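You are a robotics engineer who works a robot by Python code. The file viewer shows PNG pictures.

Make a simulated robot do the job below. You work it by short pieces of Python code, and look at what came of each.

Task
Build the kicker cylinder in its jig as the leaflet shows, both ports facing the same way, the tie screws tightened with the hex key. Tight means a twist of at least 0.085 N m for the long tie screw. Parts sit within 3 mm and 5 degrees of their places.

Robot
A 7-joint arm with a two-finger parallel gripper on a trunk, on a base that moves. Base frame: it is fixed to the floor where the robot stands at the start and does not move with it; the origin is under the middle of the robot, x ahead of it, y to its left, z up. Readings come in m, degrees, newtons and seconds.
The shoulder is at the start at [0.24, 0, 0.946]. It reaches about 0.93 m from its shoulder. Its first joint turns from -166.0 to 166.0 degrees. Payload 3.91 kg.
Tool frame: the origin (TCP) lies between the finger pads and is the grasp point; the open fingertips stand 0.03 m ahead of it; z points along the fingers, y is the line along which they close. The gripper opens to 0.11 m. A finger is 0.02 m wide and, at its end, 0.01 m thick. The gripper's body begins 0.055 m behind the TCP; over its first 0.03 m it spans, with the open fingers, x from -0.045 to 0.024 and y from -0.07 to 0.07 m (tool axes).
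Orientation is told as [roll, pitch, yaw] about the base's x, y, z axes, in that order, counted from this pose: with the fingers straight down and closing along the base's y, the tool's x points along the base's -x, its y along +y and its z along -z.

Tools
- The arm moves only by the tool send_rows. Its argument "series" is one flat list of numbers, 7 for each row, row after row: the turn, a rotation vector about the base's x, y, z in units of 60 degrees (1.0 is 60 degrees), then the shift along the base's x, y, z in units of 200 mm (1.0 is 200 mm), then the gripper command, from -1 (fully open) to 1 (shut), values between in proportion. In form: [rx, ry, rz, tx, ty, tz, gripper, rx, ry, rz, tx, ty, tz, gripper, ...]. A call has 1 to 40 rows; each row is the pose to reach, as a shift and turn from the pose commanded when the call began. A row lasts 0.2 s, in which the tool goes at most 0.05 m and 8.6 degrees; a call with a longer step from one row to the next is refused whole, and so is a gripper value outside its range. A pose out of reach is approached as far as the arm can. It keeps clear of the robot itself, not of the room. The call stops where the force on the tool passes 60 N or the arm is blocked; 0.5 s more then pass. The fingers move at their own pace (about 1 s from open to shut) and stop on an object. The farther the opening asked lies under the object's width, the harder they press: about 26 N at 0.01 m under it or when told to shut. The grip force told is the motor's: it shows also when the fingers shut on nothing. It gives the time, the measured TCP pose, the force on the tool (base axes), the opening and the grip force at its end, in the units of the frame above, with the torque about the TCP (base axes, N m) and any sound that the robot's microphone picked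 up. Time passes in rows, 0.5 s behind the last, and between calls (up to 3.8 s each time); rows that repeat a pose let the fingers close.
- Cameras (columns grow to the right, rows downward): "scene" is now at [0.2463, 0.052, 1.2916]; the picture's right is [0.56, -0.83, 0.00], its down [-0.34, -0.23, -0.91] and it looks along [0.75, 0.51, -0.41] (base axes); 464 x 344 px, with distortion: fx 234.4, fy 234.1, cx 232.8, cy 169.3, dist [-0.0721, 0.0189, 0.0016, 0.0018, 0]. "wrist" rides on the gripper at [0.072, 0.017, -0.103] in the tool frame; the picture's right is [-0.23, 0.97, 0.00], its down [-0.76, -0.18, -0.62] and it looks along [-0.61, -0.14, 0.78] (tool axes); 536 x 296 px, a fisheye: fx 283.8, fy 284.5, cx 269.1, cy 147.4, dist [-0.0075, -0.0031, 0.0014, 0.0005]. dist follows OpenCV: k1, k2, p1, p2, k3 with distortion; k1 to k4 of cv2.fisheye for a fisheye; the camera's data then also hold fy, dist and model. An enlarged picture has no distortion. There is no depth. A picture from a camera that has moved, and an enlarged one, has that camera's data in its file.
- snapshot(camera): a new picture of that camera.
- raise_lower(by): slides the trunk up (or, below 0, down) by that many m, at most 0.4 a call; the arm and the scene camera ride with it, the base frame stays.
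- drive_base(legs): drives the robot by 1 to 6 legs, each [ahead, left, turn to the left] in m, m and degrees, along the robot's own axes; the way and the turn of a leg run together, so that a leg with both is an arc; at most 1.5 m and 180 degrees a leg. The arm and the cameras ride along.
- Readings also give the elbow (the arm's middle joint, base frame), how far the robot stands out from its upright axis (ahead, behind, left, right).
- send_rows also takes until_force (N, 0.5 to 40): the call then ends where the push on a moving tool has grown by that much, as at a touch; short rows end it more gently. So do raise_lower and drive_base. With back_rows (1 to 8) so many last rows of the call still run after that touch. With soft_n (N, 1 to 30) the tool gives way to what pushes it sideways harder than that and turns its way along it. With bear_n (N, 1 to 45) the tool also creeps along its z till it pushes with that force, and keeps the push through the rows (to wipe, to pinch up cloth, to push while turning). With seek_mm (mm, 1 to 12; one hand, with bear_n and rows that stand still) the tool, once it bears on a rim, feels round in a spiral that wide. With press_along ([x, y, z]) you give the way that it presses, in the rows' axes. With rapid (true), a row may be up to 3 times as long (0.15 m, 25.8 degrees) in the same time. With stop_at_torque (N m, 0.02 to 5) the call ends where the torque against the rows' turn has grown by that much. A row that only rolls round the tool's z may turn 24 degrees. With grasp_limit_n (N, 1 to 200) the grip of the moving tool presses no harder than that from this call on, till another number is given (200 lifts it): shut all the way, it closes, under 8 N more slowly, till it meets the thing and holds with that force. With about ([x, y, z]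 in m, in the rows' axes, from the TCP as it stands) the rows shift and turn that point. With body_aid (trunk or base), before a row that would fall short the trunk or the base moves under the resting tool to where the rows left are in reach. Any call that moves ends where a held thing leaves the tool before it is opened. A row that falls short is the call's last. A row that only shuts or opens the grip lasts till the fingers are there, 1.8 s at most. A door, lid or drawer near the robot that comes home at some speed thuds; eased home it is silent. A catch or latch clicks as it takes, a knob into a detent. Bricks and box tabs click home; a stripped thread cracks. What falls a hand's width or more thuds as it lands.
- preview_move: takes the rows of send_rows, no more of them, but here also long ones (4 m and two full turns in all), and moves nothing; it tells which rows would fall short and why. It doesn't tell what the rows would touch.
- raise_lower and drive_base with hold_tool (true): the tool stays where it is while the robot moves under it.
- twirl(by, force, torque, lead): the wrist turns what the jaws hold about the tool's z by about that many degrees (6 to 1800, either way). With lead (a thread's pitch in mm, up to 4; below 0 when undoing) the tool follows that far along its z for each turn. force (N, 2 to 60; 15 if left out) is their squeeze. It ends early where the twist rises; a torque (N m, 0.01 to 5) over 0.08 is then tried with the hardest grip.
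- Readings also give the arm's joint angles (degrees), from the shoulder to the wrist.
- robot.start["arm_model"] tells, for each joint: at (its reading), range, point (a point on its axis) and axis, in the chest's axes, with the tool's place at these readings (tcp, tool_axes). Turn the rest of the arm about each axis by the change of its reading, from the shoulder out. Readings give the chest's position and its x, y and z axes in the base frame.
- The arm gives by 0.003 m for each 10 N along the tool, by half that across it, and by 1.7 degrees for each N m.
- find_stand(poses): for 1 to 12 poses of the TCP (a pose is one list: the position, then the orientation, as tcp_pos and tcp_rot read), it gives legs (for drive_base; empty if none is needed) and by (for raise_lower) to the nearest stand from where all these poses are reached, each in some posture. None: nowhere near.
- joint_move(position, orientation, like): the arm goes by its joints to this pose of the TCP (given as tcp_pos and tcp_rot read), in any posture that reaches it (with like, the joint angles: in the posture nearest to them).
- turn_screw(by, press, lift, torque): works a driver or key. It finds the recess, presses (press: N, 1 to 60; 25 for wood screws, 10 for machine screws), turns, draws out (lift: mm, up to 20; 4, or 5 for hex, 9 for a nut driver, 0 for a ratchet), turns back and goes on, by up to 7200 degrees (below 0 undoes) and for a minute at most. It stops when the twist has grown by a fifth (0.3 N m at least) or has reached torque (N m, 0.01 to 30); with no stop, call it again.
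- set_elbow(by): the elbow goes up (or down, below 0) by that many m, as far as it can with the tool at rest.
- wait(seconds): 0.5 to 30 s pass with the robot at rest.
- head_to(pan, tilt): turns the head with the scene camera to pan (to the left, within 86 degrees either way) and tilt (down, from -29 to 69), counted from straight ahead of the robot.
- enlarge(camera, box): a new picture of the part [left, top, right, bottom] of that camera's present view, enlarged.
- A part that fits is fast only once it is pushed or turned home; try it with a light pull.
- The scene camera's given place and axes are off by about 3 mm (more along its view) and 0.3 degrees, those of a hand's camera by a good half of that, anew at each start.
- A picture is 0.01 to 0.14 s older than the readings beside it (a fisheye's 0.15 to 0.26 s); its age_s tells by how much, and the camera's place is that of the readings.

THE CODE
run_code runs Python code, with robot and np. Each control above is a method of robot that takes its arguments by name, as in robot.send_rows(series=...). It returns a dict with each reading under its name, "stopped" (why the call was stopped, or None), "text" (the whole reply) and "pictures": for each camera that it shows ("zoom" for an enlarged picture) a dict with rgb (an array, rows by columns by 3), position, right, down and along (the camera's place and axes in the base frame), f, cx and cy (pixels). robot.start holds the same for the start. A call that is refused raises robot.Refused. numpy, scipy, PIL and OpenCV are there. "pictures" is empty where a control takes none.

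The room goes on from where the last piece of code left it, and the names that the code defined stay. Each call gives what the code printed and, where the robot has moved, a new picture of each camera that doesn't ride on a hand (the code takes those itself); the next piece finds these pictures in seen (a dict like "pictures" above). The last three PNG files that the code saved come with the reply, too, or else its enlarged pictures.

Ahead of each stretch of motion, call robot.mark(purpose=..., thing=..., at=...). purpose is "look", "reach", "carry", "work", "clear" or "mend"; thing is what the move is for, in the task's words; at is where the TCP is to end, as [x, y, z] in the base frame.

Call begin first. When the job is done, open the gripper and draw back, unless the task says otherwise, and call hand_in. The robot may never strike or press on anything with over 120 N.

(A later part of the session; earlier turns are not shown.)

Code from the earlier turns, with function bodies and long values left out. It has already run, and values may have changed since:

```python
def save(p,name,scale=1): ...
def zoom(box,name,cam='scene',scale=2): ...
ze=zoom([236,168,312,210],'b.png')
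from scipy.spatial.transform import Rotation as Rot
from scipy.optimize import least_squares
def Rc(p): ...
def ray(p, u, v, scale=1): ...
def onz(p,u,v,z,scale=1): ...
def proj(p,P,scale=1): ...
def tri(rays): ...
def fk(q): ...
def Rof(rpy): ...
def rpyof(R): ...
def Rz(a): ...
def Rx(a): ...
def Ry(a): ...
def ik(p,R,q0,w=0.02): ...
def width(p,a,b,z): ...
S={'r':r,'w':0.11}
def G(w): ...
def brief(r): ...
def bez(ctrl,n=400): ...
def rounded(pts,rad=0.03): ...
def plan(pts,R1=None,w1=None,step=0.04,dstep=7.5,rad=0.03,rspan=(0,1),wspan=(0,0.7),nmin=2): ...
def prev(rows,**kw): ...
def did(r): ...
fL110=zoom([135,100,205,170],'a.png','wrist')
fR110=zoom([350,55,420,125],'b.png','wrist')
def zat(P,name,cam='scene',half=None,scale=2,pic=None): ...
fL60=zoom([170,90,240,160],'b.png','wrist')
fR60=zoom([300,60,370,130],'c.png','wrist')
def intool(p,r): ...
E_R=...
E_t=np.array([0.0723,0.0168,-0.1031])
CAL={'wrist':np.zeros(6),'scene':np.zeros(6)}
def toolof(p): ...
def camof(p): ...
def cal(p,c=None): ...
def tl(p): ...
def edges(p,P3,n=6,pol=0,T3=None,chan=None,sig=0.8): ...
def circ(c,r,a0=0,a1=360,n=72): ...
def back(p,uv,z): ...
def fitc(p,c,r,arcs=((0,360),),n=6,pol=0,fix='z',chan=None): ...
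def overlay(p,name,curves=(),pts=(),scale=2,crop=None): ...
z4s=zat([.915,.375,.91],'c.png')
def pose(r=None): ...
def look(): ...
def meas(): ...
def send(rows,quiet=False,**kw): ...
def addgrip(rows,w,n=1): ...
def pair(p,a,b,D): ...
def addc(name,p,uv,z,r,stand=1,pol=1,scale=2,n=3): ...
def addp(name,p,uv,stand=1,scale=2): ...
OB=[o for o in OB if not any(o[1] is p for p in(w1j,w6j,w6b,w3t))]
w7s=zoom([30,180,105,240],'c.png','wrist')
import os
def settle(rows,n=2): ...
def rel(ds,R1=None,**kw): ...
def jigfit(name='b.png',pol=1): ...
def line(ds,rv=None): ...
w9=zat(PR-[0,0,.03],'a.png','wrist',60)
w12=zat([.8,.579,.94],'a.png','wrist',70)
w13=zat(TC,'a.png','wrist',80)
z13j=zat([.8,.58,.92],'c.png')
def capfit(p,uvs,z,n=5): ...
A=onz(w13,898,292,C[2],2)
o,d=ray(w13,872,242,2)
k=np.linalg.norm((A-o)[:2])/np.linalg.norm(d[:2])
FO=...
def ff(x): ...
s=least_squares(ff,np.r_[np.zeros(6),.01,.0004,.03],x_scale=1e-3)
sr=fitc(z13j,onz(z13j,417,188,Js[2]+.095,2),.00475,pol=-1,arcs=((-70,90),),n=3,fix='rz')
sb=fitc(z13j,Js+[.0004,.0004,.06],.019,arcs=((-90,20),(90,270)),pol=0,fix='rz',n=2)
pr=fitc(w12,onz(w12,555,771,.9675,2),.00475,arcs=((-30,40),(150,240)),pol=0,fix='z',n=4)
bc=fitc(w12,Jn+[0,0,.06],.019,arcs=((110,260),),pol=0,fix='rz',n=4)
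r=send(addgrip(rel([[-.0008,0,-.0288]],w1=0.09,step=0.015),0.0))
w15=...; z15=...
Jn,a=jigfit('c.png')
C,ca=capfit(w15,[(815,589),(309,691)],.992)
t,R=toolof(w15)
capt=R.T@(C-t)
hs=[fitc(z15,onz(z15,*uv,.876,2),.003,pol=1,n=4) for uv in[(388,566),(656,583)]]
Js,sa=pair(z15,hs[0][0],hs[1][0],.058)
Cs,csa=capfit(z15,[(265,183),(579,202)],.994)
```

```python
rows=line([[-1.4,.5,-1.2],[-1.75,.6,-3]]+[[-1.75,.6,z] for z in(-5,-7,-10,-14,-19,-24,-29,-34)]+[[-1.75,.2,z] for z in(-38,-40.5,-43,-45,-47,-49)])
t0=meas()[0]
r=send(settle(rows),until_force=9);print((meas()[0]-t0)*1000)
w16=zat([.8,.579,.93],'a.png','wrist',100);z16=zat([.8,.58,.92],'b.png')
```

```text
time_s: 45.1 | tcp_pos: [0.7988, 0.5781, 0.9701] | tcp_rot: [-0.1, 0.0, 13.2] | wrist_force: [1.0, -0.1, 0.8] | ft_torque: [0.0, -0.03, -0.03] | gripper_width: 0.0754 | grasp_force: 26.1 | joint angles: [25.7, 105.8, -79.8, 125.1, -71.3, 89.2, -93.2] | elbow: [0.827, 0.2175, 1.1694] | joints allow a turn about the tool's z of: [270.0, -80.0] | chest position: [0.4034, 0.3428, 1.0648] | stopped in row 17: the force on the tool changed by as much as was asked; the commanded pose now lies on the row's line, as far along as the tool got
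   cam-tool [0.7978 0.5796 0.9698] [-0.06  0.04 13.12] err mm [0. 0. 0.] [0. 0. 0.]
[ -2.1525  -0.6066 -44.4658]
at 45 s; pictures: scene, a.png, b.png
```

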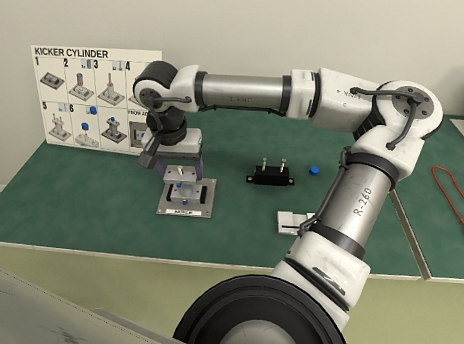

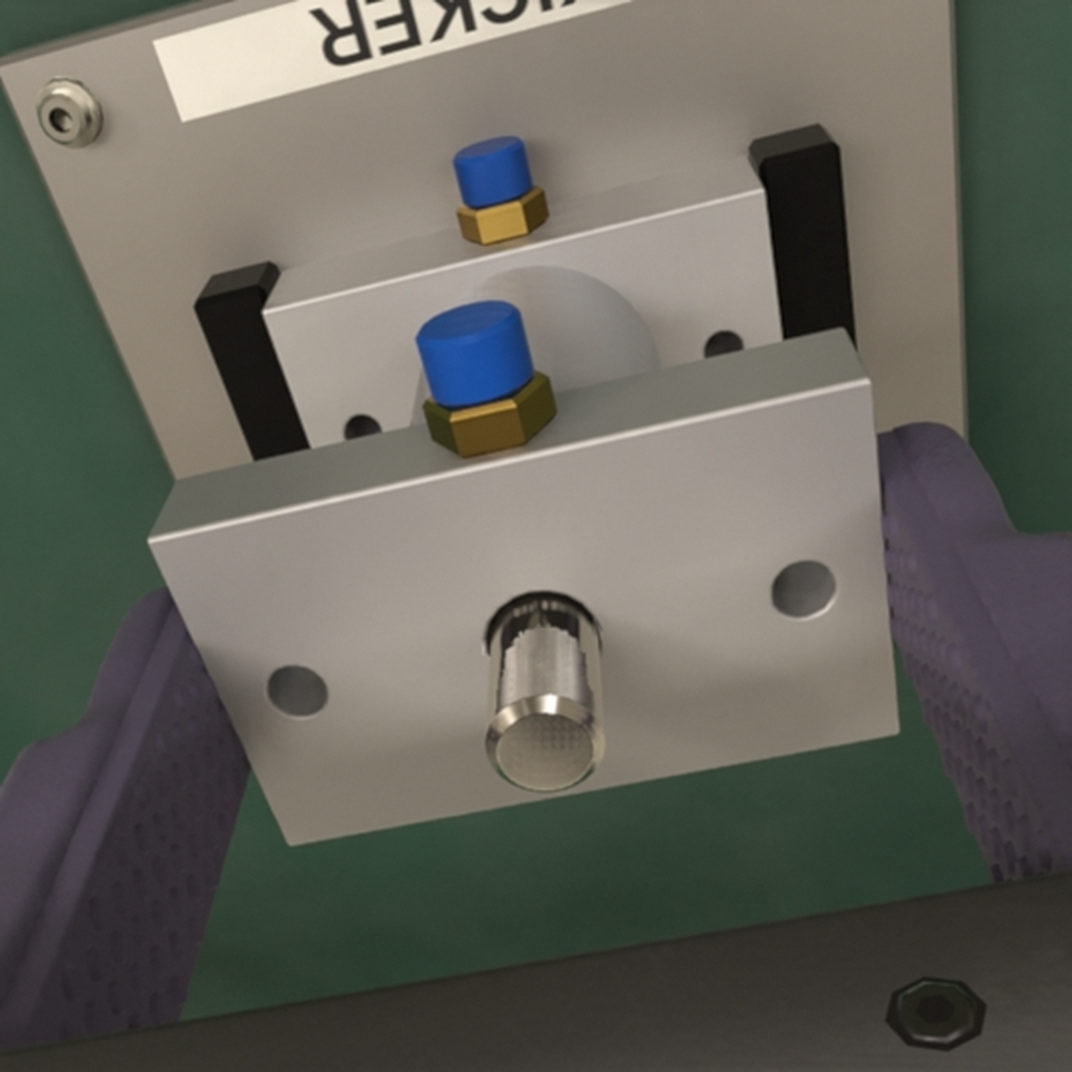

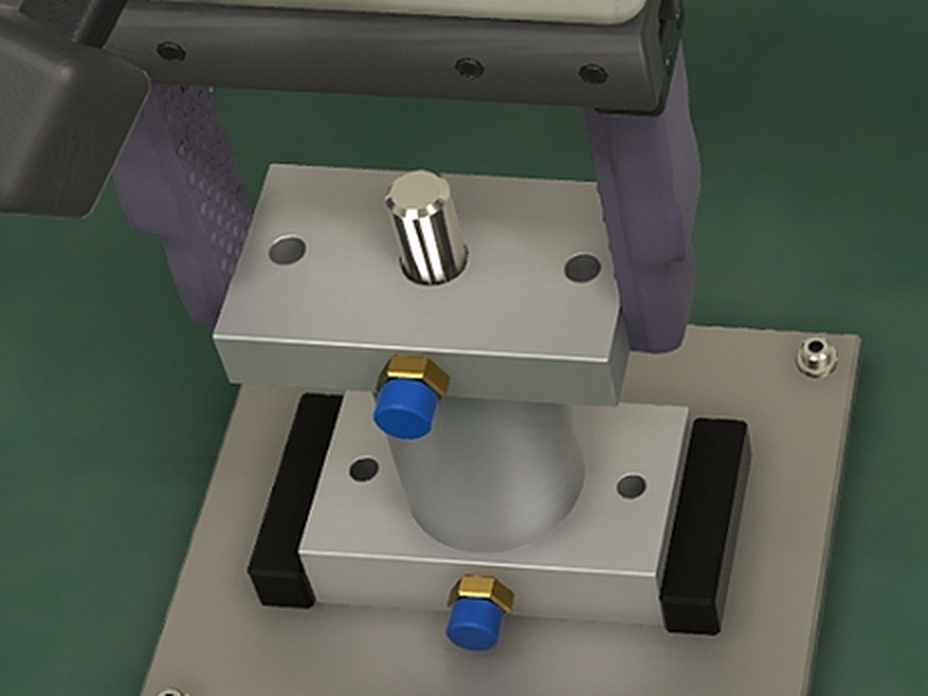

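```python
def scenejig(p,uvs=None):
    hs=[fitc(p,(onz(p,*uvs[i],.876,2) if uvs else JS+s*.029*Rz(12.86)[:,1]),.003,pol=1,n=4) for i,s in enumerate((1,-1))];return pair(p,hs[0][0],hs[1][0],.058)
JS,sa=scenejig(z16,[(364,469),(632,487)]);Cs,csa=capfit(z16,[(287,249),(583,268)],.95);print(JS,sa,csa,(Cs-JS)*1000)
off=np.array([.0003,-.0025,-.0025])
SC=[]
for a,b,c in[((337,254),(696,677),(243,159)),((568,267),(321,734),(405,185))]:
    o,d=ray(z4s,*a,2);X,e=tri([(o+off,d),ray(w7s,*b,2)]);print(X,e,tri([ray(z4s,*a,2),ray(ze,*c,2)])[0]);SC.append(X)
if abs(sa-csa)<0.4 and abs((Cs-JS)[2]-.075)<.002:
    robot.mark(purpose='clear',thing='top cap',at=[0.798,0.58,1.01])
    S['w']=0.092;send(line([[0,0,0]]),quiet=True)
    robot.mark(purpose='reach',thing='tie screw',at=[SC[0][0],SC[0][1],SC[0][2]+.026])
    p0=pose()[0]
    send(settle(plan([[p0[0],p0[1],1.022],[SC[0][0]-.002,SC[0][1]+.001,1.008],[SC[0][0]-.002,SC[0][1]+.001,SC[0][2]+.044]],Rof([0,0,-27]),0.026,rad=[.028,.024],wspan=(0.3,0.85),rspan=(.22,.9))))
    w17=zat(SC[0]-[0,0,.012],'a.png','wrist',50);z17=zat(SC[0]-[0,0,.02],'b.png');z17j=zat([.8,.58,.92],'c.png')
```

```text
[(np.float64(3.43), 0.066), (np.float64(3.44), 0.013)]
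[0.8002 0.5815 0.8746] 12.906919162155162 12.969535877330813 [-0.2271  0.8485 74.0462]
[0.9133 0.4038 0.934 ] [0.0007836335720150528, 0.0007836335720151212] [0.9106 0.4058 0.9382]
[0.9237 0.3573 0.9344] [0.0008531262650802212, 0.0008531262650802673] [0.9217 0.3593 0.9379]
time_s: 48.6 | tcp_pos: [0.9113, 0.4042, 0.9793] | tcp_rot: [-0.3, -0.1, -26.7] | wrist_force: [0.2, -0.9, -0.4] | mean force: [-0.27, 0.03, -0.19] | ft_torque: [0.0, 0.03, 0.02] | gripper_width: 0.0262 | grasp_force: 0.0 | joint angles: [51.8, 103.9, -79.5, 118.5, -72.9, 92.7, -85.8] | elbow: [0.7404, 0.0852, 1.1563] | joints allow a turn about the tool's z of: [260.0, -90.0] | chest position: [0.4035, 0.3429, 1.0649]
   cam-tool [0.9097 0.4049 0.9787] [ -0.34  -0.16 -26.75] err mm [-1.6  0.1  0.6] [-0.37  0.01  0.25]
at 49 s; pictures: scene, a.png, b.png, c.png
```

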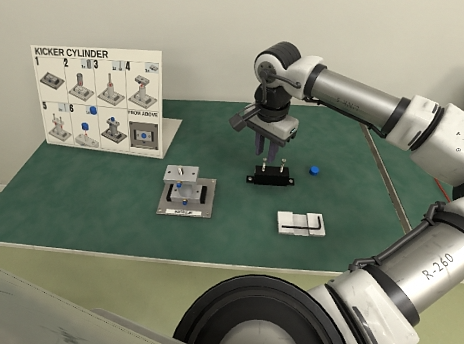

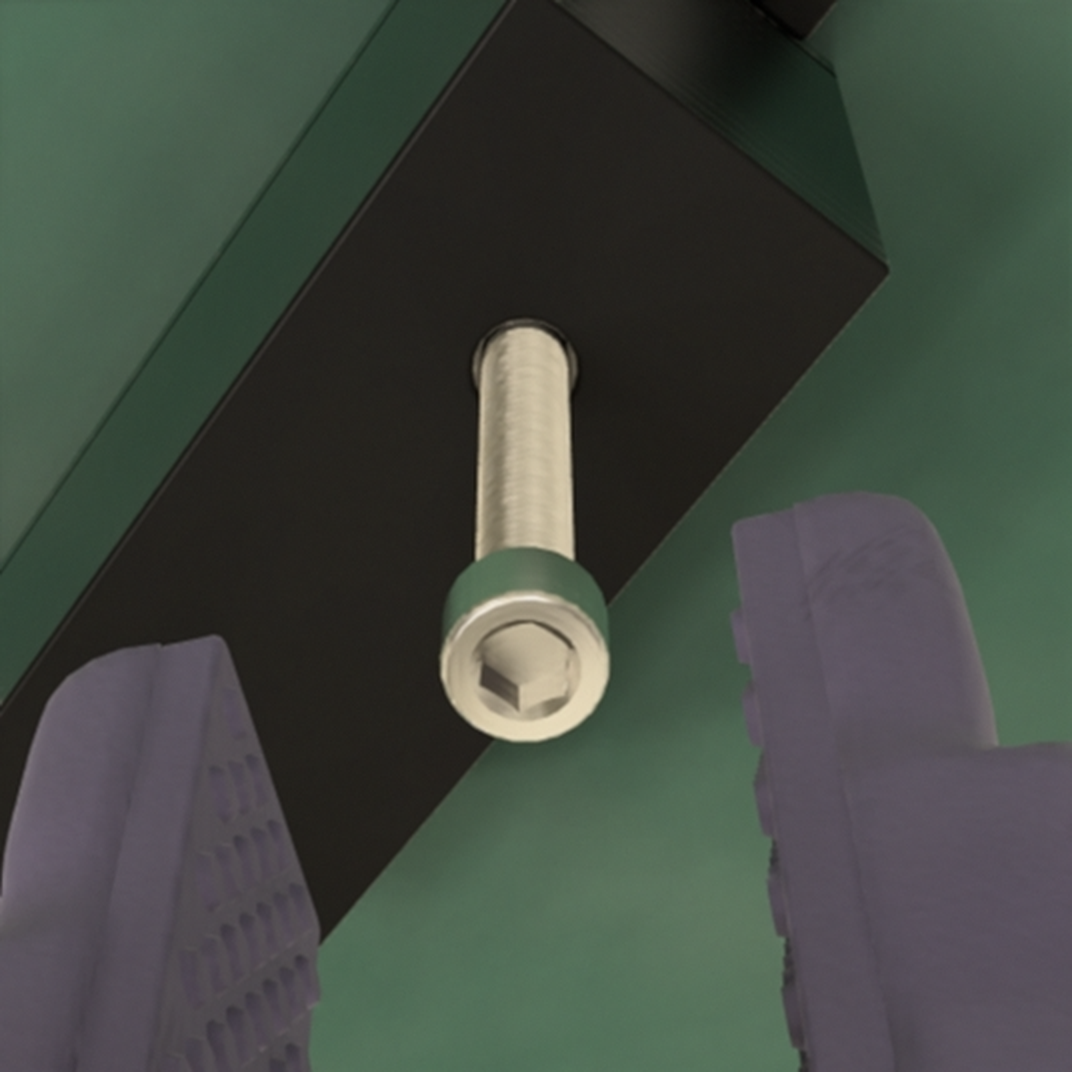

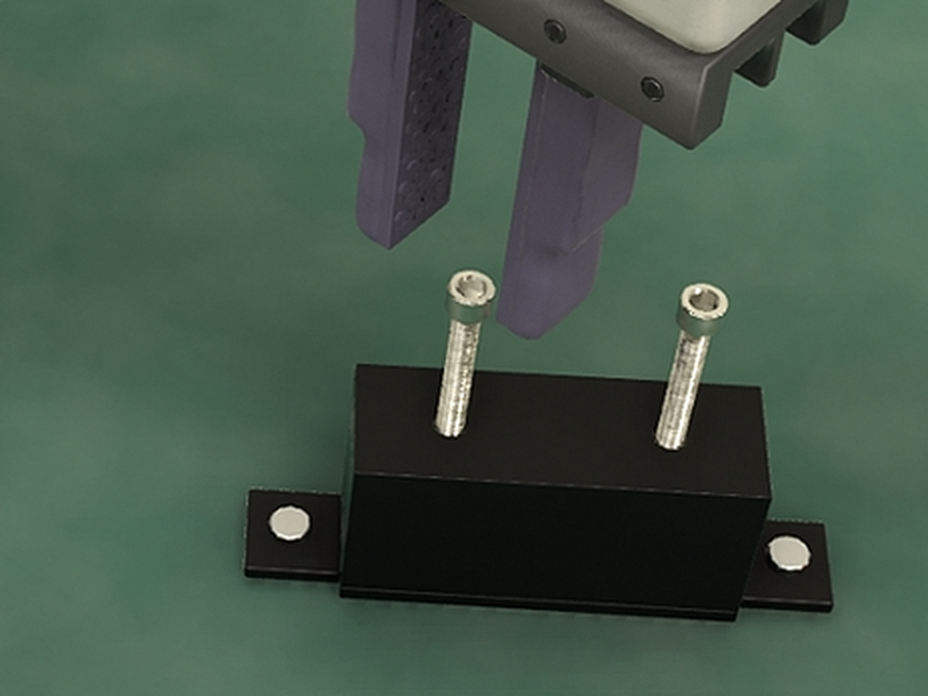

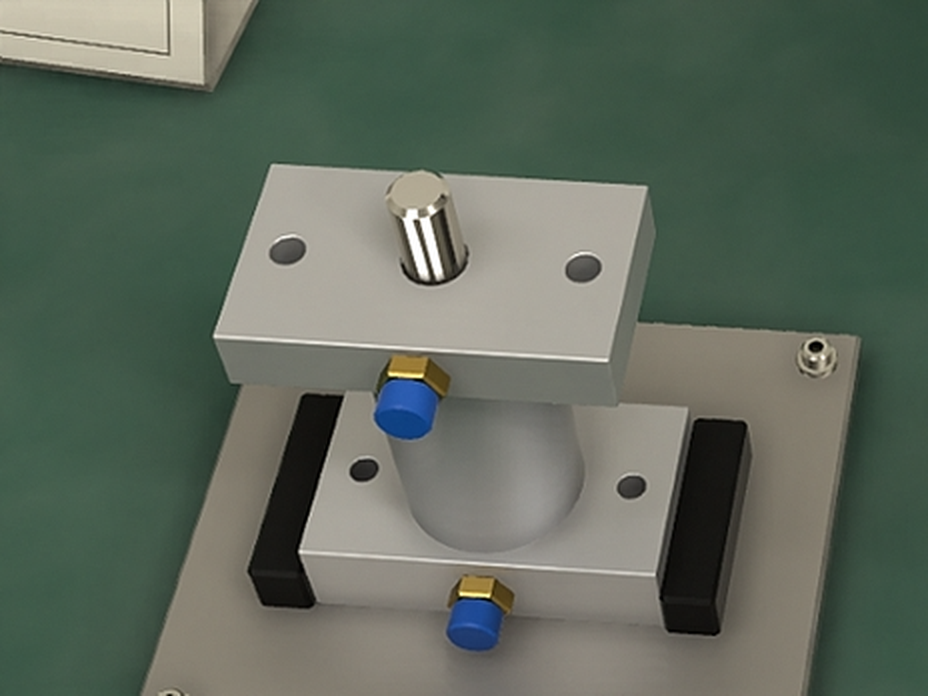

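```python
FO+=[(w17,(222,633),1,-1,.0262),(w17,(730,523),1,1,.0262),(w17,(322,928),-1,-1,.0262)]
s=least_squares(ff,np.r_[np.zeros(6),.01,.0004,.03],x_scale=1e-3);print(s.x*1000,s.fun.round(1));CW=s.x[:6].copy()
def app(Pt,c=None): # true tool point -> apparent (nominal camera) tool coordinates
    c=CW if c is None else c;q=cal(tl(w17),c);return E_t+E_R@(Rc(q).T@(np.array(Pt)-q['position']))
print(app([0,0,.03])*1000,app([0,0,0])*1000,app([0,0,.1])*1000)
t,R=toolof(w17)
for fx in 'zr':
    h=fitc(w17,onz(w17,525,666,.9338,2),.005,pol=-1,fix=fx,n=4,arcs=((-130,50),));print(h[:3],R.T@(h[0]-t)*1000)
h=fitc(w17,onz(w17,525,666,.9338,2),.005,pol=-1,fix='z',n=4);print(h[:3],R.T@(h[0]-t)*1000)
b=onz(w17,525.5,367,.8885,2);print(b)
```

```text
[ 0.3278  0.9171 -6.1668 -1.415  -2.2669  2.2434  9.6818  0.8511 30.0711] [ 0.4 -0.7 -0.1 -0.4 -0.2 -0.   1.3 -0.4 -0.2  0.3  0.2  0.4  0.3 -0.
 -0.1  0.  -1.5  1.8  0.3 -0.1  0.2 -0.2 -0.7 -0.6  0.2  0.5 -1.5 -0.5
 -0.8  0.7  0.2]
[-2.8476 -0.6947 35.5033] [-2.8865 -0.7152  5.5034] [ -2.757   -0.6469 105.5032]
(array([0.9128, 0.4026, 0.9338]), np.float64(0.0048926196188506296), 0.009373384389804295) [-3.688  -0.3355 44.9104]
(array([0.9141, 0.4015, 0.9306]), 0.005, 0.009553406668616569) [-5.353 -0.711 48.154]
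(array([0.9128, 0.4026, 0.9338]), np.float64(0.004876003139243137), 0.020836212193169924) [-3.7205 -0.3313 44.9105]
[0.9131 0.4023 0.8885]
at 49 s; pictures: none, as the robot has not moved
```

```python
AXo=np.array([-.00285,-.0007,0])
d=R@(R.T@(h[0]-t)-AXo-[0,0,.0265]);print(d*1000)
robot.mark(purpose='reach',thing='tie screw',at=list(t+d))
r=send(addgrip(rel([d*[1,1,.45],d],w1=0.02,step=0.012,rad=.005),0.0))
w18=zat(SC[0]-[0,0,.012],'a.png','wrist',50)
J=np.array([.8003,.5792,.8725]);jy=13.24
Jt=J-Rof([0,0,13.2])@np.array([-.00285,-.0007,.0055]);print(Jt)   # corrected for the camera's offset
HL=Jt+.029*Rz(jy)[:,1]+[0,0,.075];HR=Jt-.029*Rz(jy)[:,1]+[0,0,.075]
if 0.007<r['gripper_width']<0.012:
    robot.mark(purpose='carry',thing='tie screw',at=[HL[0],HL[1],HL[2]+.032])
    p0=pose()[0]
    send(settle(plan([[p0[0],p0[1],1.093],[HL[0],HL[1],1.093],[HL[0],HL[1],1.069]],rad=[.075,.018],step=.035)))
    w19=zat(HL+[0,0,.02],'a.png','wrist',70);z19=zat(HL+[0,0,.02],'b.png',half=42)
```

```text
[  0.9395  -0.1814 -18.4099]
time_s: 50.1 | tcp_pos: [0.913, 0.4051, 0.9607] | tcp_rot: [-0.3, -0.1, -27.1] | wrist_force: [-0.2, -0.4, 0.2] | ft_torque: [-0.02, 0.01, -0.03] | gripper_width: 0.0091 | grasp_force: 25.8 | joint angles: [51.5, 102.7, -81.6, 118.9, -74.9, 91.3, -85.1] | elbow: [0.744, 0.085, 1.1494] | joints allow a turn about the tool's z of: [260.0, -90.0] | chest position: [0.4035, 0.3428, 1.0649]
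   cam-tool [0.912  0.4067 0.9602] [ -0.23  -0.09 -27.17] err mm [-0.2  2.   0.5] [-0.25  0.03 -0.17]
[0.7974 0.5792 0.878 ]
time_s: 53.2 | tcp_pos: [0.7916, 0.608, 1.0703] | tcp_rot: [-0.3, -0.1, -27.2] | wrist_force: [0.7, 0.3, 0.4] | mean force: [0.48, 0.1, -0.34] | ft_torque: [0.03, 0.03, -0.04] | gripper_width: 0.0091 | grasp_force: 26.4 | joint angles: [20.2, 111.7, -69.7, 115.3, -61.5, 98.0, -52.6] | elbow: [0.8219, 0.2523, 1.2095] | joints allow a turn about the tool's z of: [230.0, -120.0] | chest position: [0.4035, 0.3428, 1.0649]
   cam-tool [0.7912 0.6084 1.0701] [ -0.28  -0.18 -27.13] err mm [0.4 0.9 1.1] [-0.33 -0.04 -0.13]
at 53 s; pictures: scene, a.png, b.png
```

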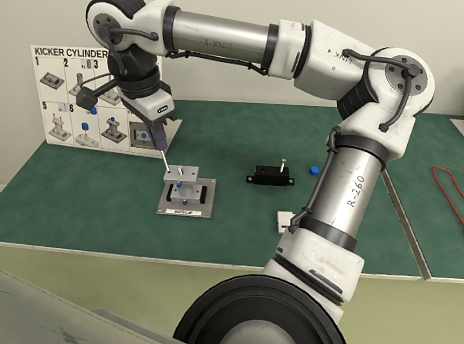

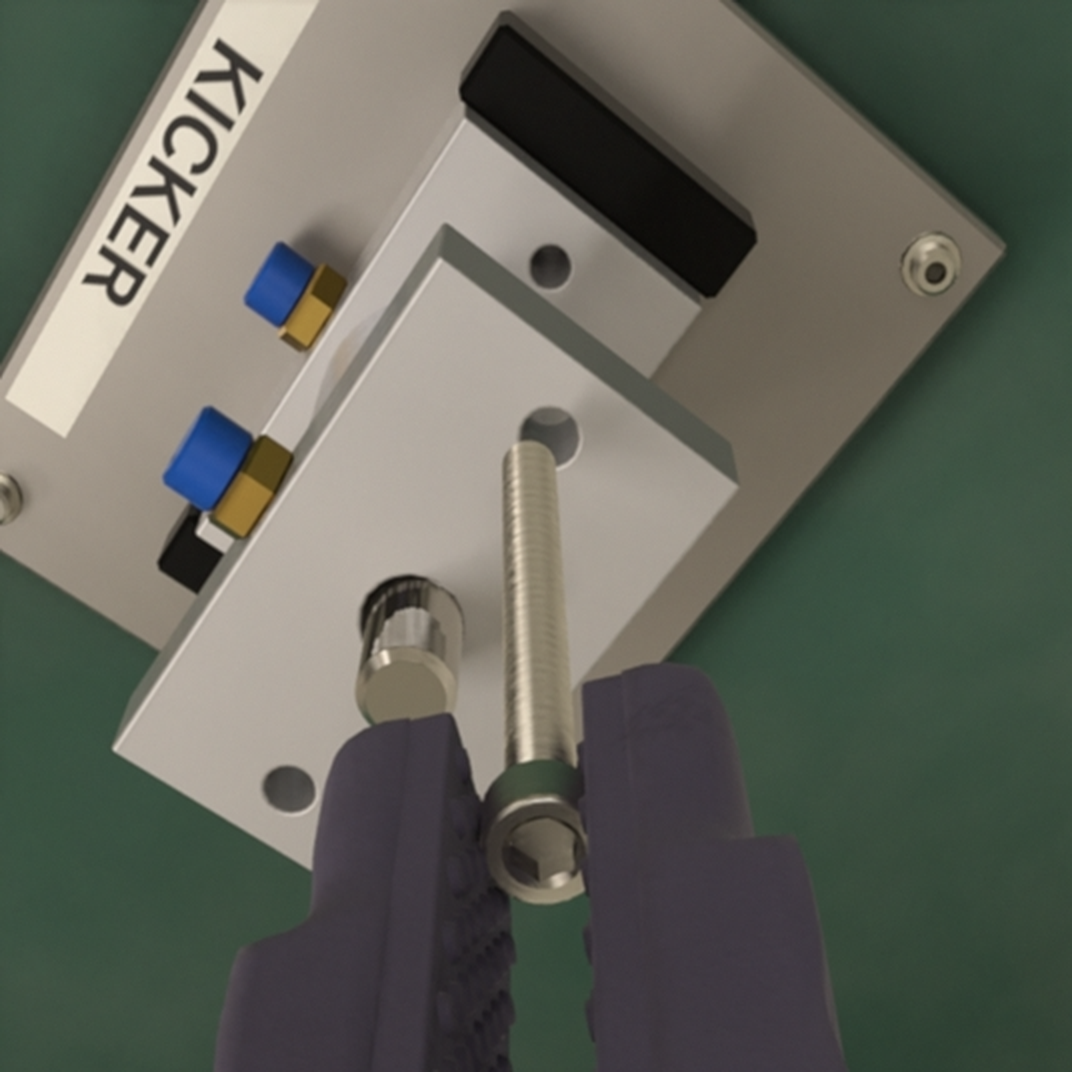

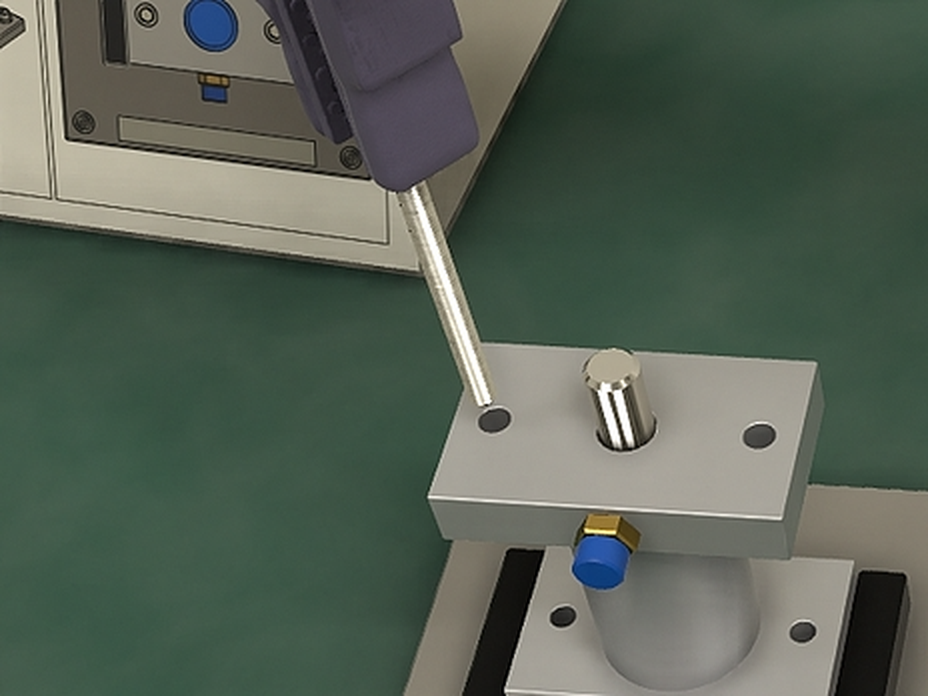

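```python
for p,dd in[(z16,dict(holeL=(364,469),holeR=(632,487),bBR=(815,347))),(z17j,dict(holeL=(364,469),holeR=(632,487),bBR=(815,347),upL=(287,249),upR=(583,268))),(z19,dict(holeL=(563,616),holeR=(803,632),upR=(759,435),upL=(494,419))),(w19,dict(holeL=(550,267),upR=(288,789),bBL=(935,272)))]:
    for k,uv in dd.items(): addc(k,p,uv,{'h':.874,'b':.859,'u':.949}[k[0]],{'h':.003,'b':.0015,'u':.0034}[k[0]],n=2.5)
    print()
u=fitc(w19,onz(w19,550,436,.9475,2),.00344,arcs=((0,230),),pol=1,fix='rz',n=3);print(u[:3]);OB.append(('upL',w19,proj(w19,u[0])[0],1))
addc('upL',w16,(803,589),.9475,.0034);addc('upR',w16,(297,691),.9475,.0034);addc('bFR',w16,(61,118),.858,.0015,n=2)
for k,uv in dict(tL=(829,537),tC=(537,599),tR=(259,658)).items(): addc(k,w13,uv,.8637,.0064 if k=='tC' else .0034)
def bundle(OB):
    names=sorted({o[0] for o in OB});key=lambda p:(camof(p),)+tuple(p['position'].round(4))+tuple(p['along'].round(4));ks=sorted({key(o[1]) for o in OB})
    X0=np.array([tri([ray(o[1],*o[2]) for o in OB if o[0]==n])[0] for n in names])
    def un(x): return x[:6],x[6:12],x[12:15],x[15:15+X0.size].reshape(-1,3),x[15+X0.size:].reshape(-1,6)
    def f(x):
        cw,cs,fg,X,D=un(x);e=[]
        for n,p,uv,st in OB:
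            q=cal(p,(cw if camof(p)=='wrist' else cs)+D[ks.index(key(p))]);e+=list((proj(q,X[names.index(n)])[0]-uv)/(0.2 if st else .5))
        P=dict(zip(names,X))
        e+=[(P[a][2]-P[b][2])/1e-4 for a,b in[('holeL','holeR'),('bFL','bFR'),('bBL','bFL'),('bBR','bFR'),('upL','upR'),('tL','tR')]]
        return np.r_[e,ff(np.r_[cw,fg]),cs[:3]/[.003,.003,.006],cs[3:]/.005,(D/np.r_[[.0008]*3,[.0008]*3]).ravel()]
    s=least_squares(f,np.r_[CW,np.zeros(6),.0097,.00085,.03,X0.ravel(),np.zeros(6*len(ks))],x_scale=1e-3,loss='soft_l1',f_scale=2,max_nfev=25)
    cw,cs,fg,X,D=un(s.x);print('\ncw',cw*1000,'cs',cs*1000,fg*1000,'rms',np.sqrt(np.mean(s.fun[:2*len(OB)]**2)))
    for k,d in zip(ks,D):print(k[:4][0],np.array(k[1:4]),(d*1000).round(1))
    return cw,cs,dict(zip(names,X))
cw,cs,XW=bundle(OB)
for k,v in XW.items():print(k,v)
print(np.linalg.norm(XW['holeL']-XW['holeR']),np.linalg.norm(XW['upL']-XW['upR']),XW['upL']-XW['holeL'],XW['upR']-XW['holeR'])
```

```text
holeL [-0.5  0.4] 3.01 0.03; holeR [-1.  -0.6] 3.01 0.03; bBR [ 0.3 -0.5] 1.58 0.03; 
holeL [-0.3  0.9] 3.0 0.02; holeR [-0.8 -0.3] 3.03 0.03; bBR [ 0.5 -0.3] 1.55 0.01; upL [0.4 1.9] 3.43 0.05; upR [-0.2  0.5] 3.43 0.04; 
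holeL [-0.3  0.6] 3.01 0.02; holeR [-0.6 -0.1] 3.01 0.04; upR [-0.   0.9] 3.45 0.03; upL [0.2 1.2] 3.42 0.04; 
holeL [-0.4 -0.5] 3.03 0.02; upR [ 0.6 -0.2] 3.45 0.02; bBL [0.2 0.8] 1.61 0.01; 
(array([0.7937, 0.6062, 0.9475]), 0.00344, 0.02799427848247313)
upL [-0.4 -0.3] 3.45 0.04; upR [ 0.1 -0.3] 3.45 0.02; bFR [-0.4  2.1] 1.67 0.03; tL [-1.2 -1.1] 3.42 0.02; tC [-0.8 -0.6] 6.4 0.02; tR [-0.7 -0.3] 3.43 0.02; 
cw [ 0.2381  0.9702 -5.8472 -0.4305 -1.8437  2.8842] cs [ 1.9638 -1.0297 -4.613  -1.4938 -0.4934 -1.9421] [ 9.6579  0.8117 30.1871] rms 0.3173686650035343
scene [0.2463 0.052  1.2916] [-0.1 -0.3  0.2  0.1 -0.4  0.2]
scene [0.5067 0.3645 1.3724] [ 0.   0.1  0.  -0.   0.  -0. ]
scene [0.5068 0.3646 1.3701] [ 0.1  0.2 -0.3 -0.   0.2  0.1]
scene [0.5068 0.3646 1.3725] [-0.  0.  0. -0. -0. -0.]
scene [0.5068 0.3646 1.3725] [ 0.1  0.2 -0.   0.1  0.1 -0.1]
scene [0.5068 0.3647 1.3725] [ 0.1  0.1 -0.1 -0.2  0.1  0.1]
scene [0.5069 0.3646 1.373 ] [ 0.1  0.1 -0.1 -0.1  0.  -0. ]
scene [0.511  0.3936 1.2915] [-0.2 -0.5  0.3  0.1 -0.  -0.2]
wrist [0.7206 0.5767 1.0457] [ 1.2  0.1  0.5 -0.   0.2 -0.1]
wrist [0.7223 0.5836 1.0516] [-0.2  0.3  0.5 -0.3  0.3  0.5]
wrist [0.7236 0.5797 1.0729] [ 0.1 -0.4 -0.2 -0.1  0.1 -0.2]
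wrist [0.7258 0.5802 1.1174] [-1.2  0.2 -0.6  0.  -0.2 -0.1]
wrist [0.727  0.5779 1.1402] [ 0.1 -0.1  0.2  0.1 -0.2 -0.3]
wrist [0.727  0.5805 1.0766] [-0.   0.5  0.5 -0.1 -0.1  0.2]
wrist [0.7344 0.6569 1.1729] [-0.4 -0.4 -0.2  0.5 -0.2  0.1]
wrist [1.081  0.5026 1.0166] [ 0.1 -0.2 -0.   0.   0.   0.1]
bBL [0.8341 0.65   0.8629]
bBR [0.8617 0.5311 0.8629]
bFL [0.7347 0.6272 0.8629]
bFR [0.7622 0.5082 0.8629]
holeL [0.7916 0.6074 0.8773]
holeR [0.8046 0.5508 0.8773]
tC [1.1537 0.5007 0.8687]
tL [1.1479 0.5292 0.8687]
tR [1.1595 0.4723 0.8687]
upL [0.791  0.608  0.9521]
upR [0.8042 0.5514 0.9522]
0.05807676002011278 0.05808232440616552 [-0.0005  0.0006  0.0749] [-0.0005  0.0006  0.0748]
at 53 s; pictures: none, as the robot has not moved
```

```python
CAL['wrist']=cw;CAL['scene']=cs
RAD={'h':.00302,'b':.00157,'u':.00344}
def reg(p,names,arcs={},n=7,verbose=True):
    q=cal(p);uv=[];P=[]
    for k in names:
        c,_,e,_=fitc(q,XW[k],RAD[k[0]],pol=1,fix='rz',n=n,arcs=arcs.get(k,((0,360),)))
        if verbose:print('  ',k,((c-XW[k])*1000).round(2)[:2],round(e,3),end=';')
        if e<.08: uv.append(proj(q,c)[0]);P.append(XW[k])
    def f(x):
        qq=dict(q);qq['position']=q['position']+x;return np.r_[((proj(qq,P)-uv)/.2).ravel(),x/.0008]
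    s=least_squares(f,np.zeros(3),x_scale=1e-3);q['position']=q['position']+s.x;q['shift']=s.x
    if verbose:print(' shift',(s.x*1000).round(2))
    return q
def sil(q,A,B,r,n=30):
    P=A+np.linspace(0,1,n)[:,None]*(B-A);s=np.cross(B-A,A-q['position']);s/=np.linalg.norm(s);return P,P+r*s,P-r*s
def rays(q,uv):
    d=np.c_[(uv[:,0]-q['cx'])/q['f'],(uv[:,1]-q['cy'])/q['f'],np.ones(len(uv))]@Rc(q).T;return d/np.linalg.norm(d,axis=1)[:,None]
def fitaxis(views,A,B,r,n=5,head=None):
    # views: (q, t0, t1, pol); A top, B tip; xy of both ends are fitted
    A=np.array(A,float);B=np.array(B,float)
    for nn in(n,2.5,1.5):
        E=[]
        for q,t0,t1,pol in views:
            P,a,b=sil(q,A+t0*(B-A),A+t1*(B-A),r);E.append([edges(q,c,nn,pol,P,[1,0,-1] if pol==-2 else None) for c in(a,b)])
        def f(x):
            a=np.r_[x[:2],A[2]];b=np.r_[x[2:4],B[2]];e=[]
            for i,((q,*_),ee) in enumerate(zip(views,E)):
                for uv,sg in zip(ee,(1,-1)):
                    nr=np.cross(b-a,rays(q,uv));nr/=np.linalg.norm(nr,axis=1)[:,None];e+=list((nr@(q['position']-a)*sg-x[4+i])*1000)
            if head is not None: e+=list((a-head)[:2]*1000)*20
            return np.array(e)
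        s=least_squares(f,np.r_[A[:2],B[:2],[r]*len(views)],loss='soft_l1',f_scale=.05,x_scale=1e-3);A[:2]=s.x[:2];B[:2]=s.x[2:4]
    print('  radii',s.x[4:]*1000,'res',np.median(abs(s.fun)).round(3));return A,B,E
q=reg(w19,['holeL','upR','bBL','upL'],{'upL':((0,230),)});qs=reg(z19,['holeL','holeR','upR'],n=4)
h=fitc(q,onz(q,542,850,1.0488,2),.00488,pol=-1,fix='rz',n=4,arcs=((-100,10),(100,180)));print(h[:3])
B0,_=tri([ray(q,529,467,2),ray(qs,480,394,2)]);print(B0,_)
A,B,E=fitaxis([(q,.15,.95,-2),(qs,.25,.82,-1)],h[0],B0,.003,head=h[0]);print(A,B,(B-A)*1000,(XW['upL']-B)*1000)
overlay(q,'a.png',list(sil(q,A,B,.003)[1:])+[circ(B,.003),circ(A,.00488)],E[0],scale=4,crop=(170,190,370,470))
overlay(qs,'b.png',list(sil(qs,A,B,.003)[1:])+[circ(B,.003),circ(A,.00488)],E[1],scale=5,crop=(160,60,310,230))
```

```text
holeL [ 0.79 -0.02] 0.026;   upR [ 0.75 -0.07] 0.04;   bBL [ 0.72 -0.02] 0.047;   upL [0.68 0.01] 0.028; shift [-0.7   0.   -0.09]
   holeL [0.11 0.18] 0.018;   holeR [0.1  0.19] 0.052;   upR [0.14 0.19] 0.035; shift [-0.05 -0.14 -0.1 ]
(array([0.7899, 0.6088, 1.0488]), 0.00488, 0.04669606303039356)
[0.7887 0.607  0.9645] [0.00030612921305445053, 0.0003061292130542628]
  radii [3.0606 3.019 ] res 0.02
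[0.7898 0.6088 1.0488] [0.7887 0.6068 0.9645] [ -1.1848  -2.0313 -84.3482] [  2.3598   1.2066 -12.3156]
at 53 s; pictures: a.png, b.png
```

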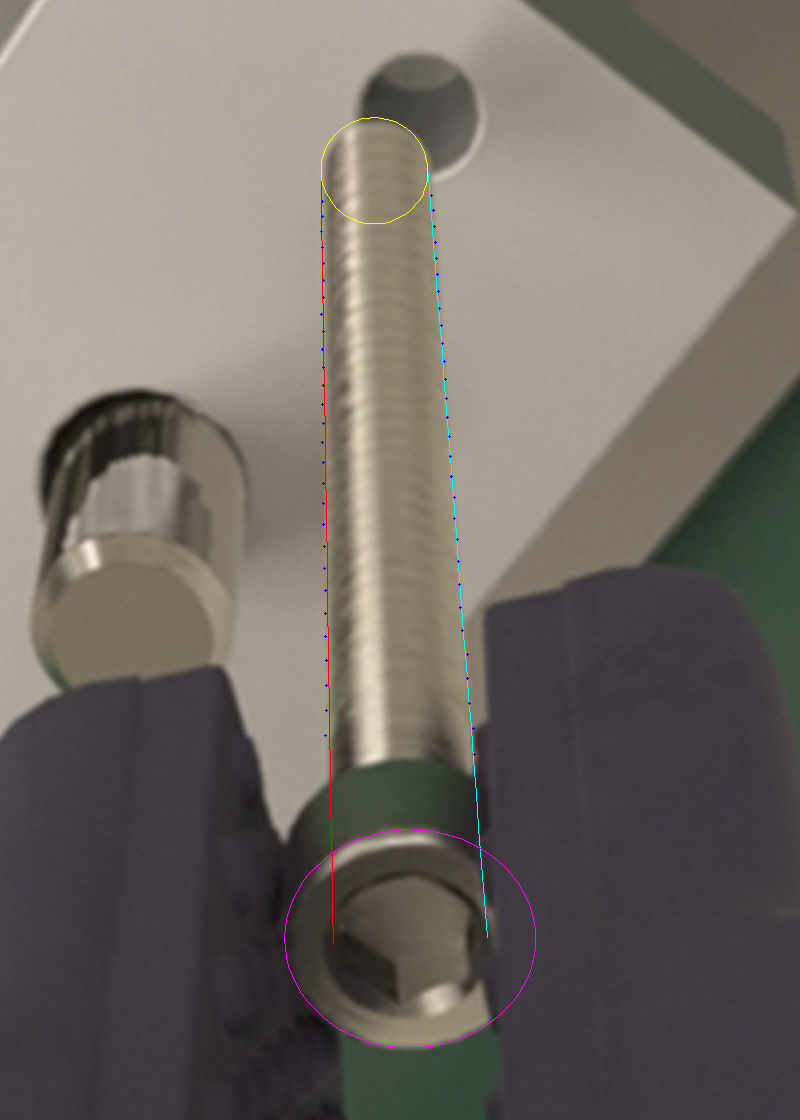

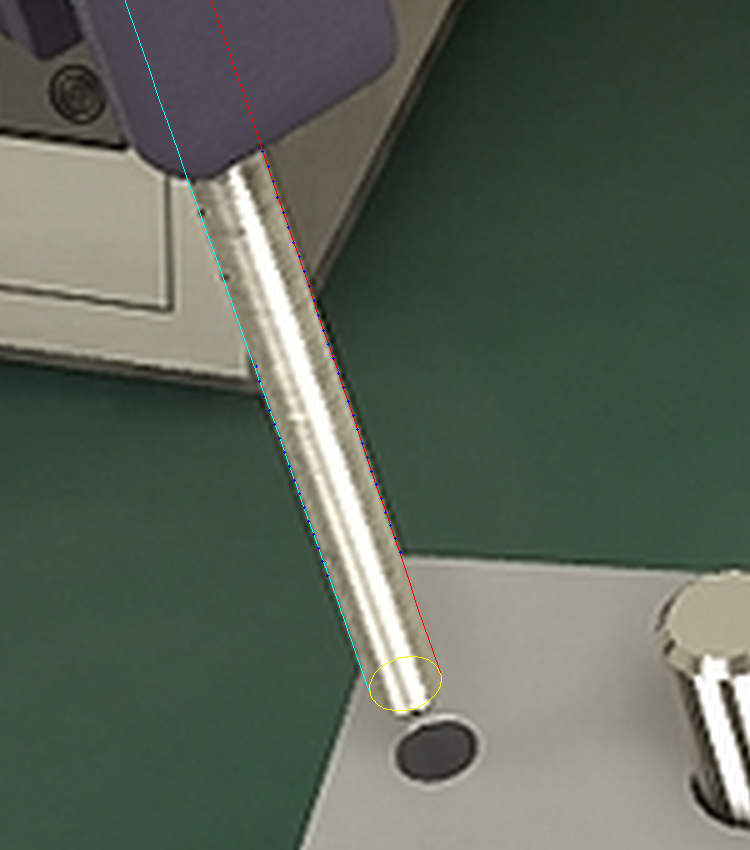

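```python
def unit(v): return np.array(v,float)/np.linalg.norm(v)
def rot_to(a,b):
    a,b=unit(a),unit(b);c=np.cross(a,b);s=np.linalg.norm(c);return Rot.from_rotvec(c/s*np.arctan2(s,a@b)).as_matrix() if s>1e-9 else np.eye(3)
def truetool(p,q): t,R=toolof(p);return t+q['shift'],R
t,R=truetool(w19,q);At,Bt=R.T@(A-t),R.T@(B-t);print(At*1000,Bt*1000)
dirL=unit(XW['holeL']-XW['upL'])
Q=rot_to(B-A,dirL);tgt=XW['upL']-dirL*.004;d=tgt+Q@(t-B)-t;print(d*1000,Rot.from_matrix(Q).as_rotvec(degrees=True))
send(settle(rel([d],Q@pose()[1],nmin=3)))
def screwcheck(side,names,arcs={},tw=(.15,.95),ts=(.25,.82),snames=('holeL','holeR','upR'),dz=.02):
    global At,Bt
    p=zat(XW['up'+side]+[0,0,dz],'a.png','wrist',70);ps=zat(XW['up'+side]+[0,0,dz-.015],'b.png',half=42)
    q=reg(p,names,arcs);qs=reg(ps,snames,n=3);t,R=truetool(p,q)
    A,B=t+R@At,t+R@Bt;print(' predicted tip',B,'dir',(B-A)*1000)
    views=([(q,*tw,-2)] if tw else [])+[(qs,*x,-1) for x in (ts if hasattr(ts[0],'__len__') else [ts])]
    A2,B2,E=fitaxis(views,A,B,.003,n=3,head=A);print(' fitted tip',B2,'dir',(B2-A2)*1000)
    for k in('up','hole'):
        H=XW[k+side];X=A2+(B2-A2)*(H[2]-A2[2])/(B2[2]-A2[2]);print(' ',k,'minus axis',((H-X)*1000).round(2),'tip above',round((B2[2]-H[2])*1000,1))
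    overlay(q,'a.png',list(sil(q,A2,B2,.003)[1:])+[circ(B2,.003),circ(A2,.00488)],scale=2);overlay(qs,'b.png',list(sil(qs,A2,B2,.003)[1:])+[circ(B2,.003)],scale=2)
    return t,R,A2,B2
t,R,A,B=screwcheck('L',['holeL','upR','bBL'])
```

```text
[ 0.7779  0.1803 21.2214] [  1.1735  -1.7596 105.5791]
[ 0.0747 -0.4829 -8.2892] [ 0.9337 -1.224   0.0164]
time_s: 54.3 | tcp_pos: [0.7928, 0.606, 1.0607] | tcp_rot: [1.2, -0.8, -27.3] | wrist_force: [0.0, 0.0, 0.0] | mean force: [0.1, -0.2, -0.31] | ft_torque: [0.02, 0.0, 0.03] | gripper_width: 0.0091 | grasp_force: 25.8 | joint angles: [21.1, 111.1, -70.0, 117.1, -63.4, 96.5, -52.2] | elbow: [0.8224, 0.2481, 1.205] | joints allow a turn about the tool's z of: [230.0, -120.0] | chest position: [0.4035, 0.3428, 1.0649]
   cam-tool [0.7919 0.6067 1.06  ] [  1.19  -0.88 -27.17] err mm [ 1.1 -0.3 -0.7] [-0.27 -0.1  -0.18]
   holeL [ 0.49 -0.34] 0.028;   upR [ 0.33 -0.22] 0.034;   bBL [ 0.42 -0.43] 0.045; shift [-0.54  0.43  0.44]
   holeL [0.11 0.2 ] 0.028;   holeR [0.12 0.17] 0.048;   upR [0.1  0.19] 0.026; shift [-0.06 -0.15 -0.07]
 predicted tip [0.792  0.6073 0.9548] dir [  0.7171  -0.5805 -84.3759]
  radii [3.0713 3.038 ] res 0.017
 fitted tip [0.7922 0.6072 0.9548] dir [  0.9203  -0.6799 -84.3759]
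  up minus axis [-1.2   0.77  0.  ] tip above 2.7
  hole minus axis [-1.47  0.79  0.  ] tip above 77.6
at 54 s; pictures: scene, a.png, b.png
```

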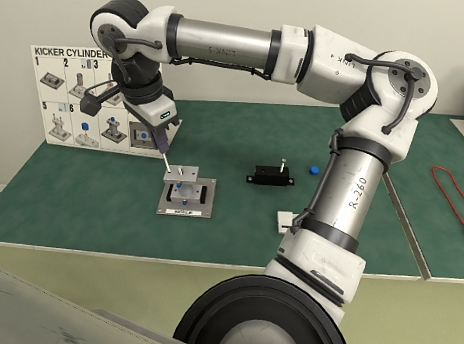

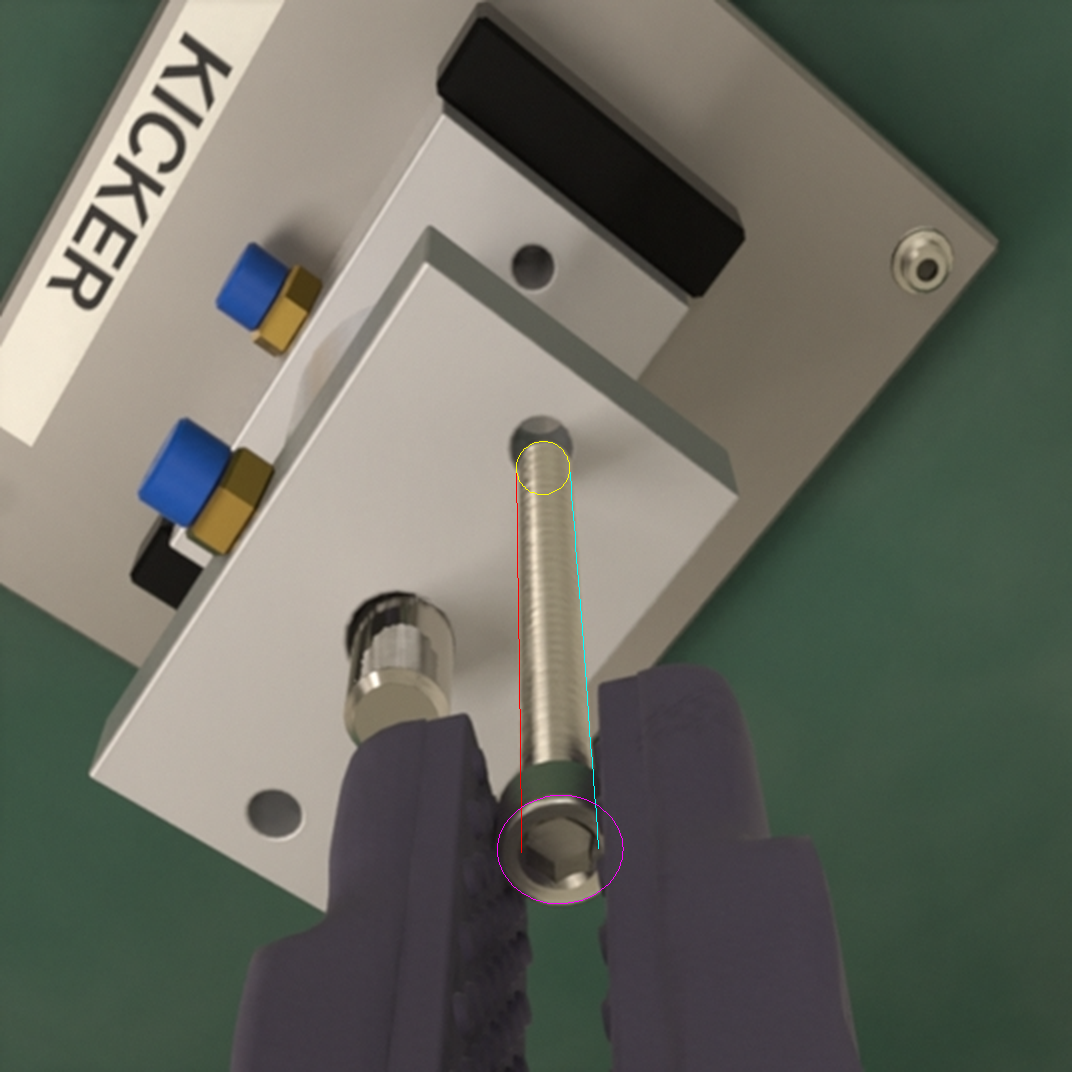

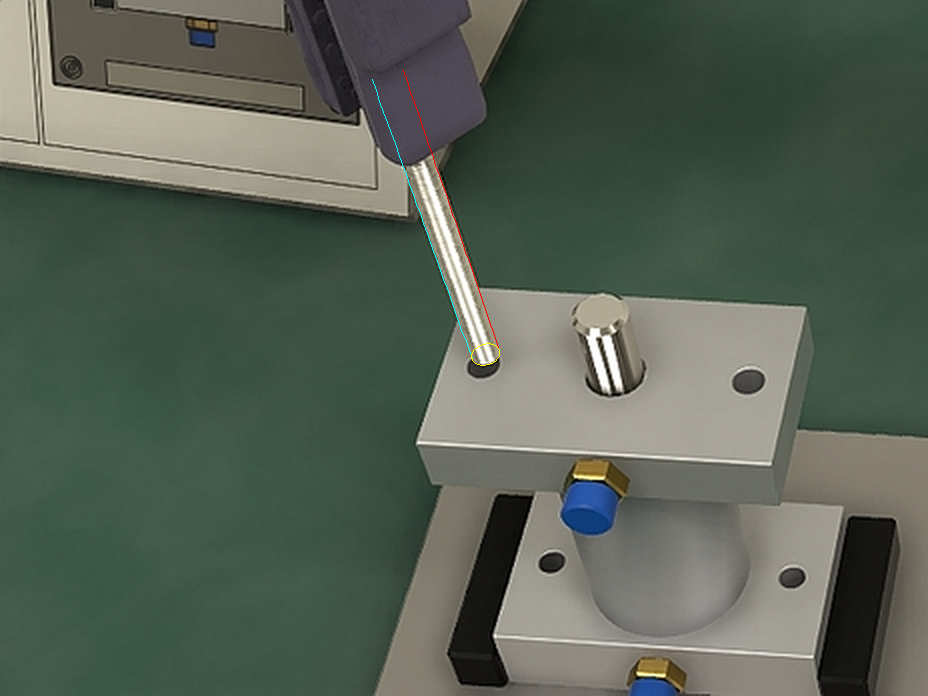

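```python
send(settle(line([[-1.2,.77,-.3]])))
t,R,A,B=screwcheck('L',['holeL','upR','bBL'])
```

```text
time_s: 55.0 | tcp_pos: [0.7893, 0.6075, 1.0608] | tcp_rot: [1.2, -0.9, -27.2] | wrist_force: [-0.5, 0.0, -0.4] | mean force: [-0.11, -0.16, -0.94] | ft_torque: [0.0, -0.01, 0.03] | gripper_width: 0.0091 | grasp_force: 26.2 | joint angles: [21.0, 111.2, -69.9, 117.4, -63.3, 96.4, -51.9] | elbow: [0.8239, 0.2489, 1.2072] | joints allow a turn about the tool's z of: [230.0, -120.0] | chest position: [0.4035, 0.3428, 1.0649]
   cam-tool [0.7891 0.607  1.0604] [  1.21  -0.87 -27.18] err mm [-0.5 -0.8 -0. ] [-0.25 -0.1  -0.19]
   holeL [-0.13 -0.39] 0.019;   upR [-0.19 -0.45] 0.039;   bBL [-0.18 -0.46] 0.041; shift [0.16 0.44 0.02]
   holeL [0.07 0.25] 0.018;   holeR [0.09 0.24] 0.036;   upR [0.1  0.26] 0.029; shift [-0.01 -0.19 -0.12]
 predicted tip [0.7899 0.6076 0.9548] dir [  0.7175  -0.5476 -84.3761]
  radii [3.0605 3.0281] res 0.019
 fitted tip [0.79   0.6076 0.9548] dir [  0.8154  -0.541  -84.3761]
  up minus axis [1.03 0.38 0.  ] tip above 2.7
  hole minus axis [0.86 0.28 0.  ] tip above 77.5
at 55 s; pictures: scene, a.png, b.png
```

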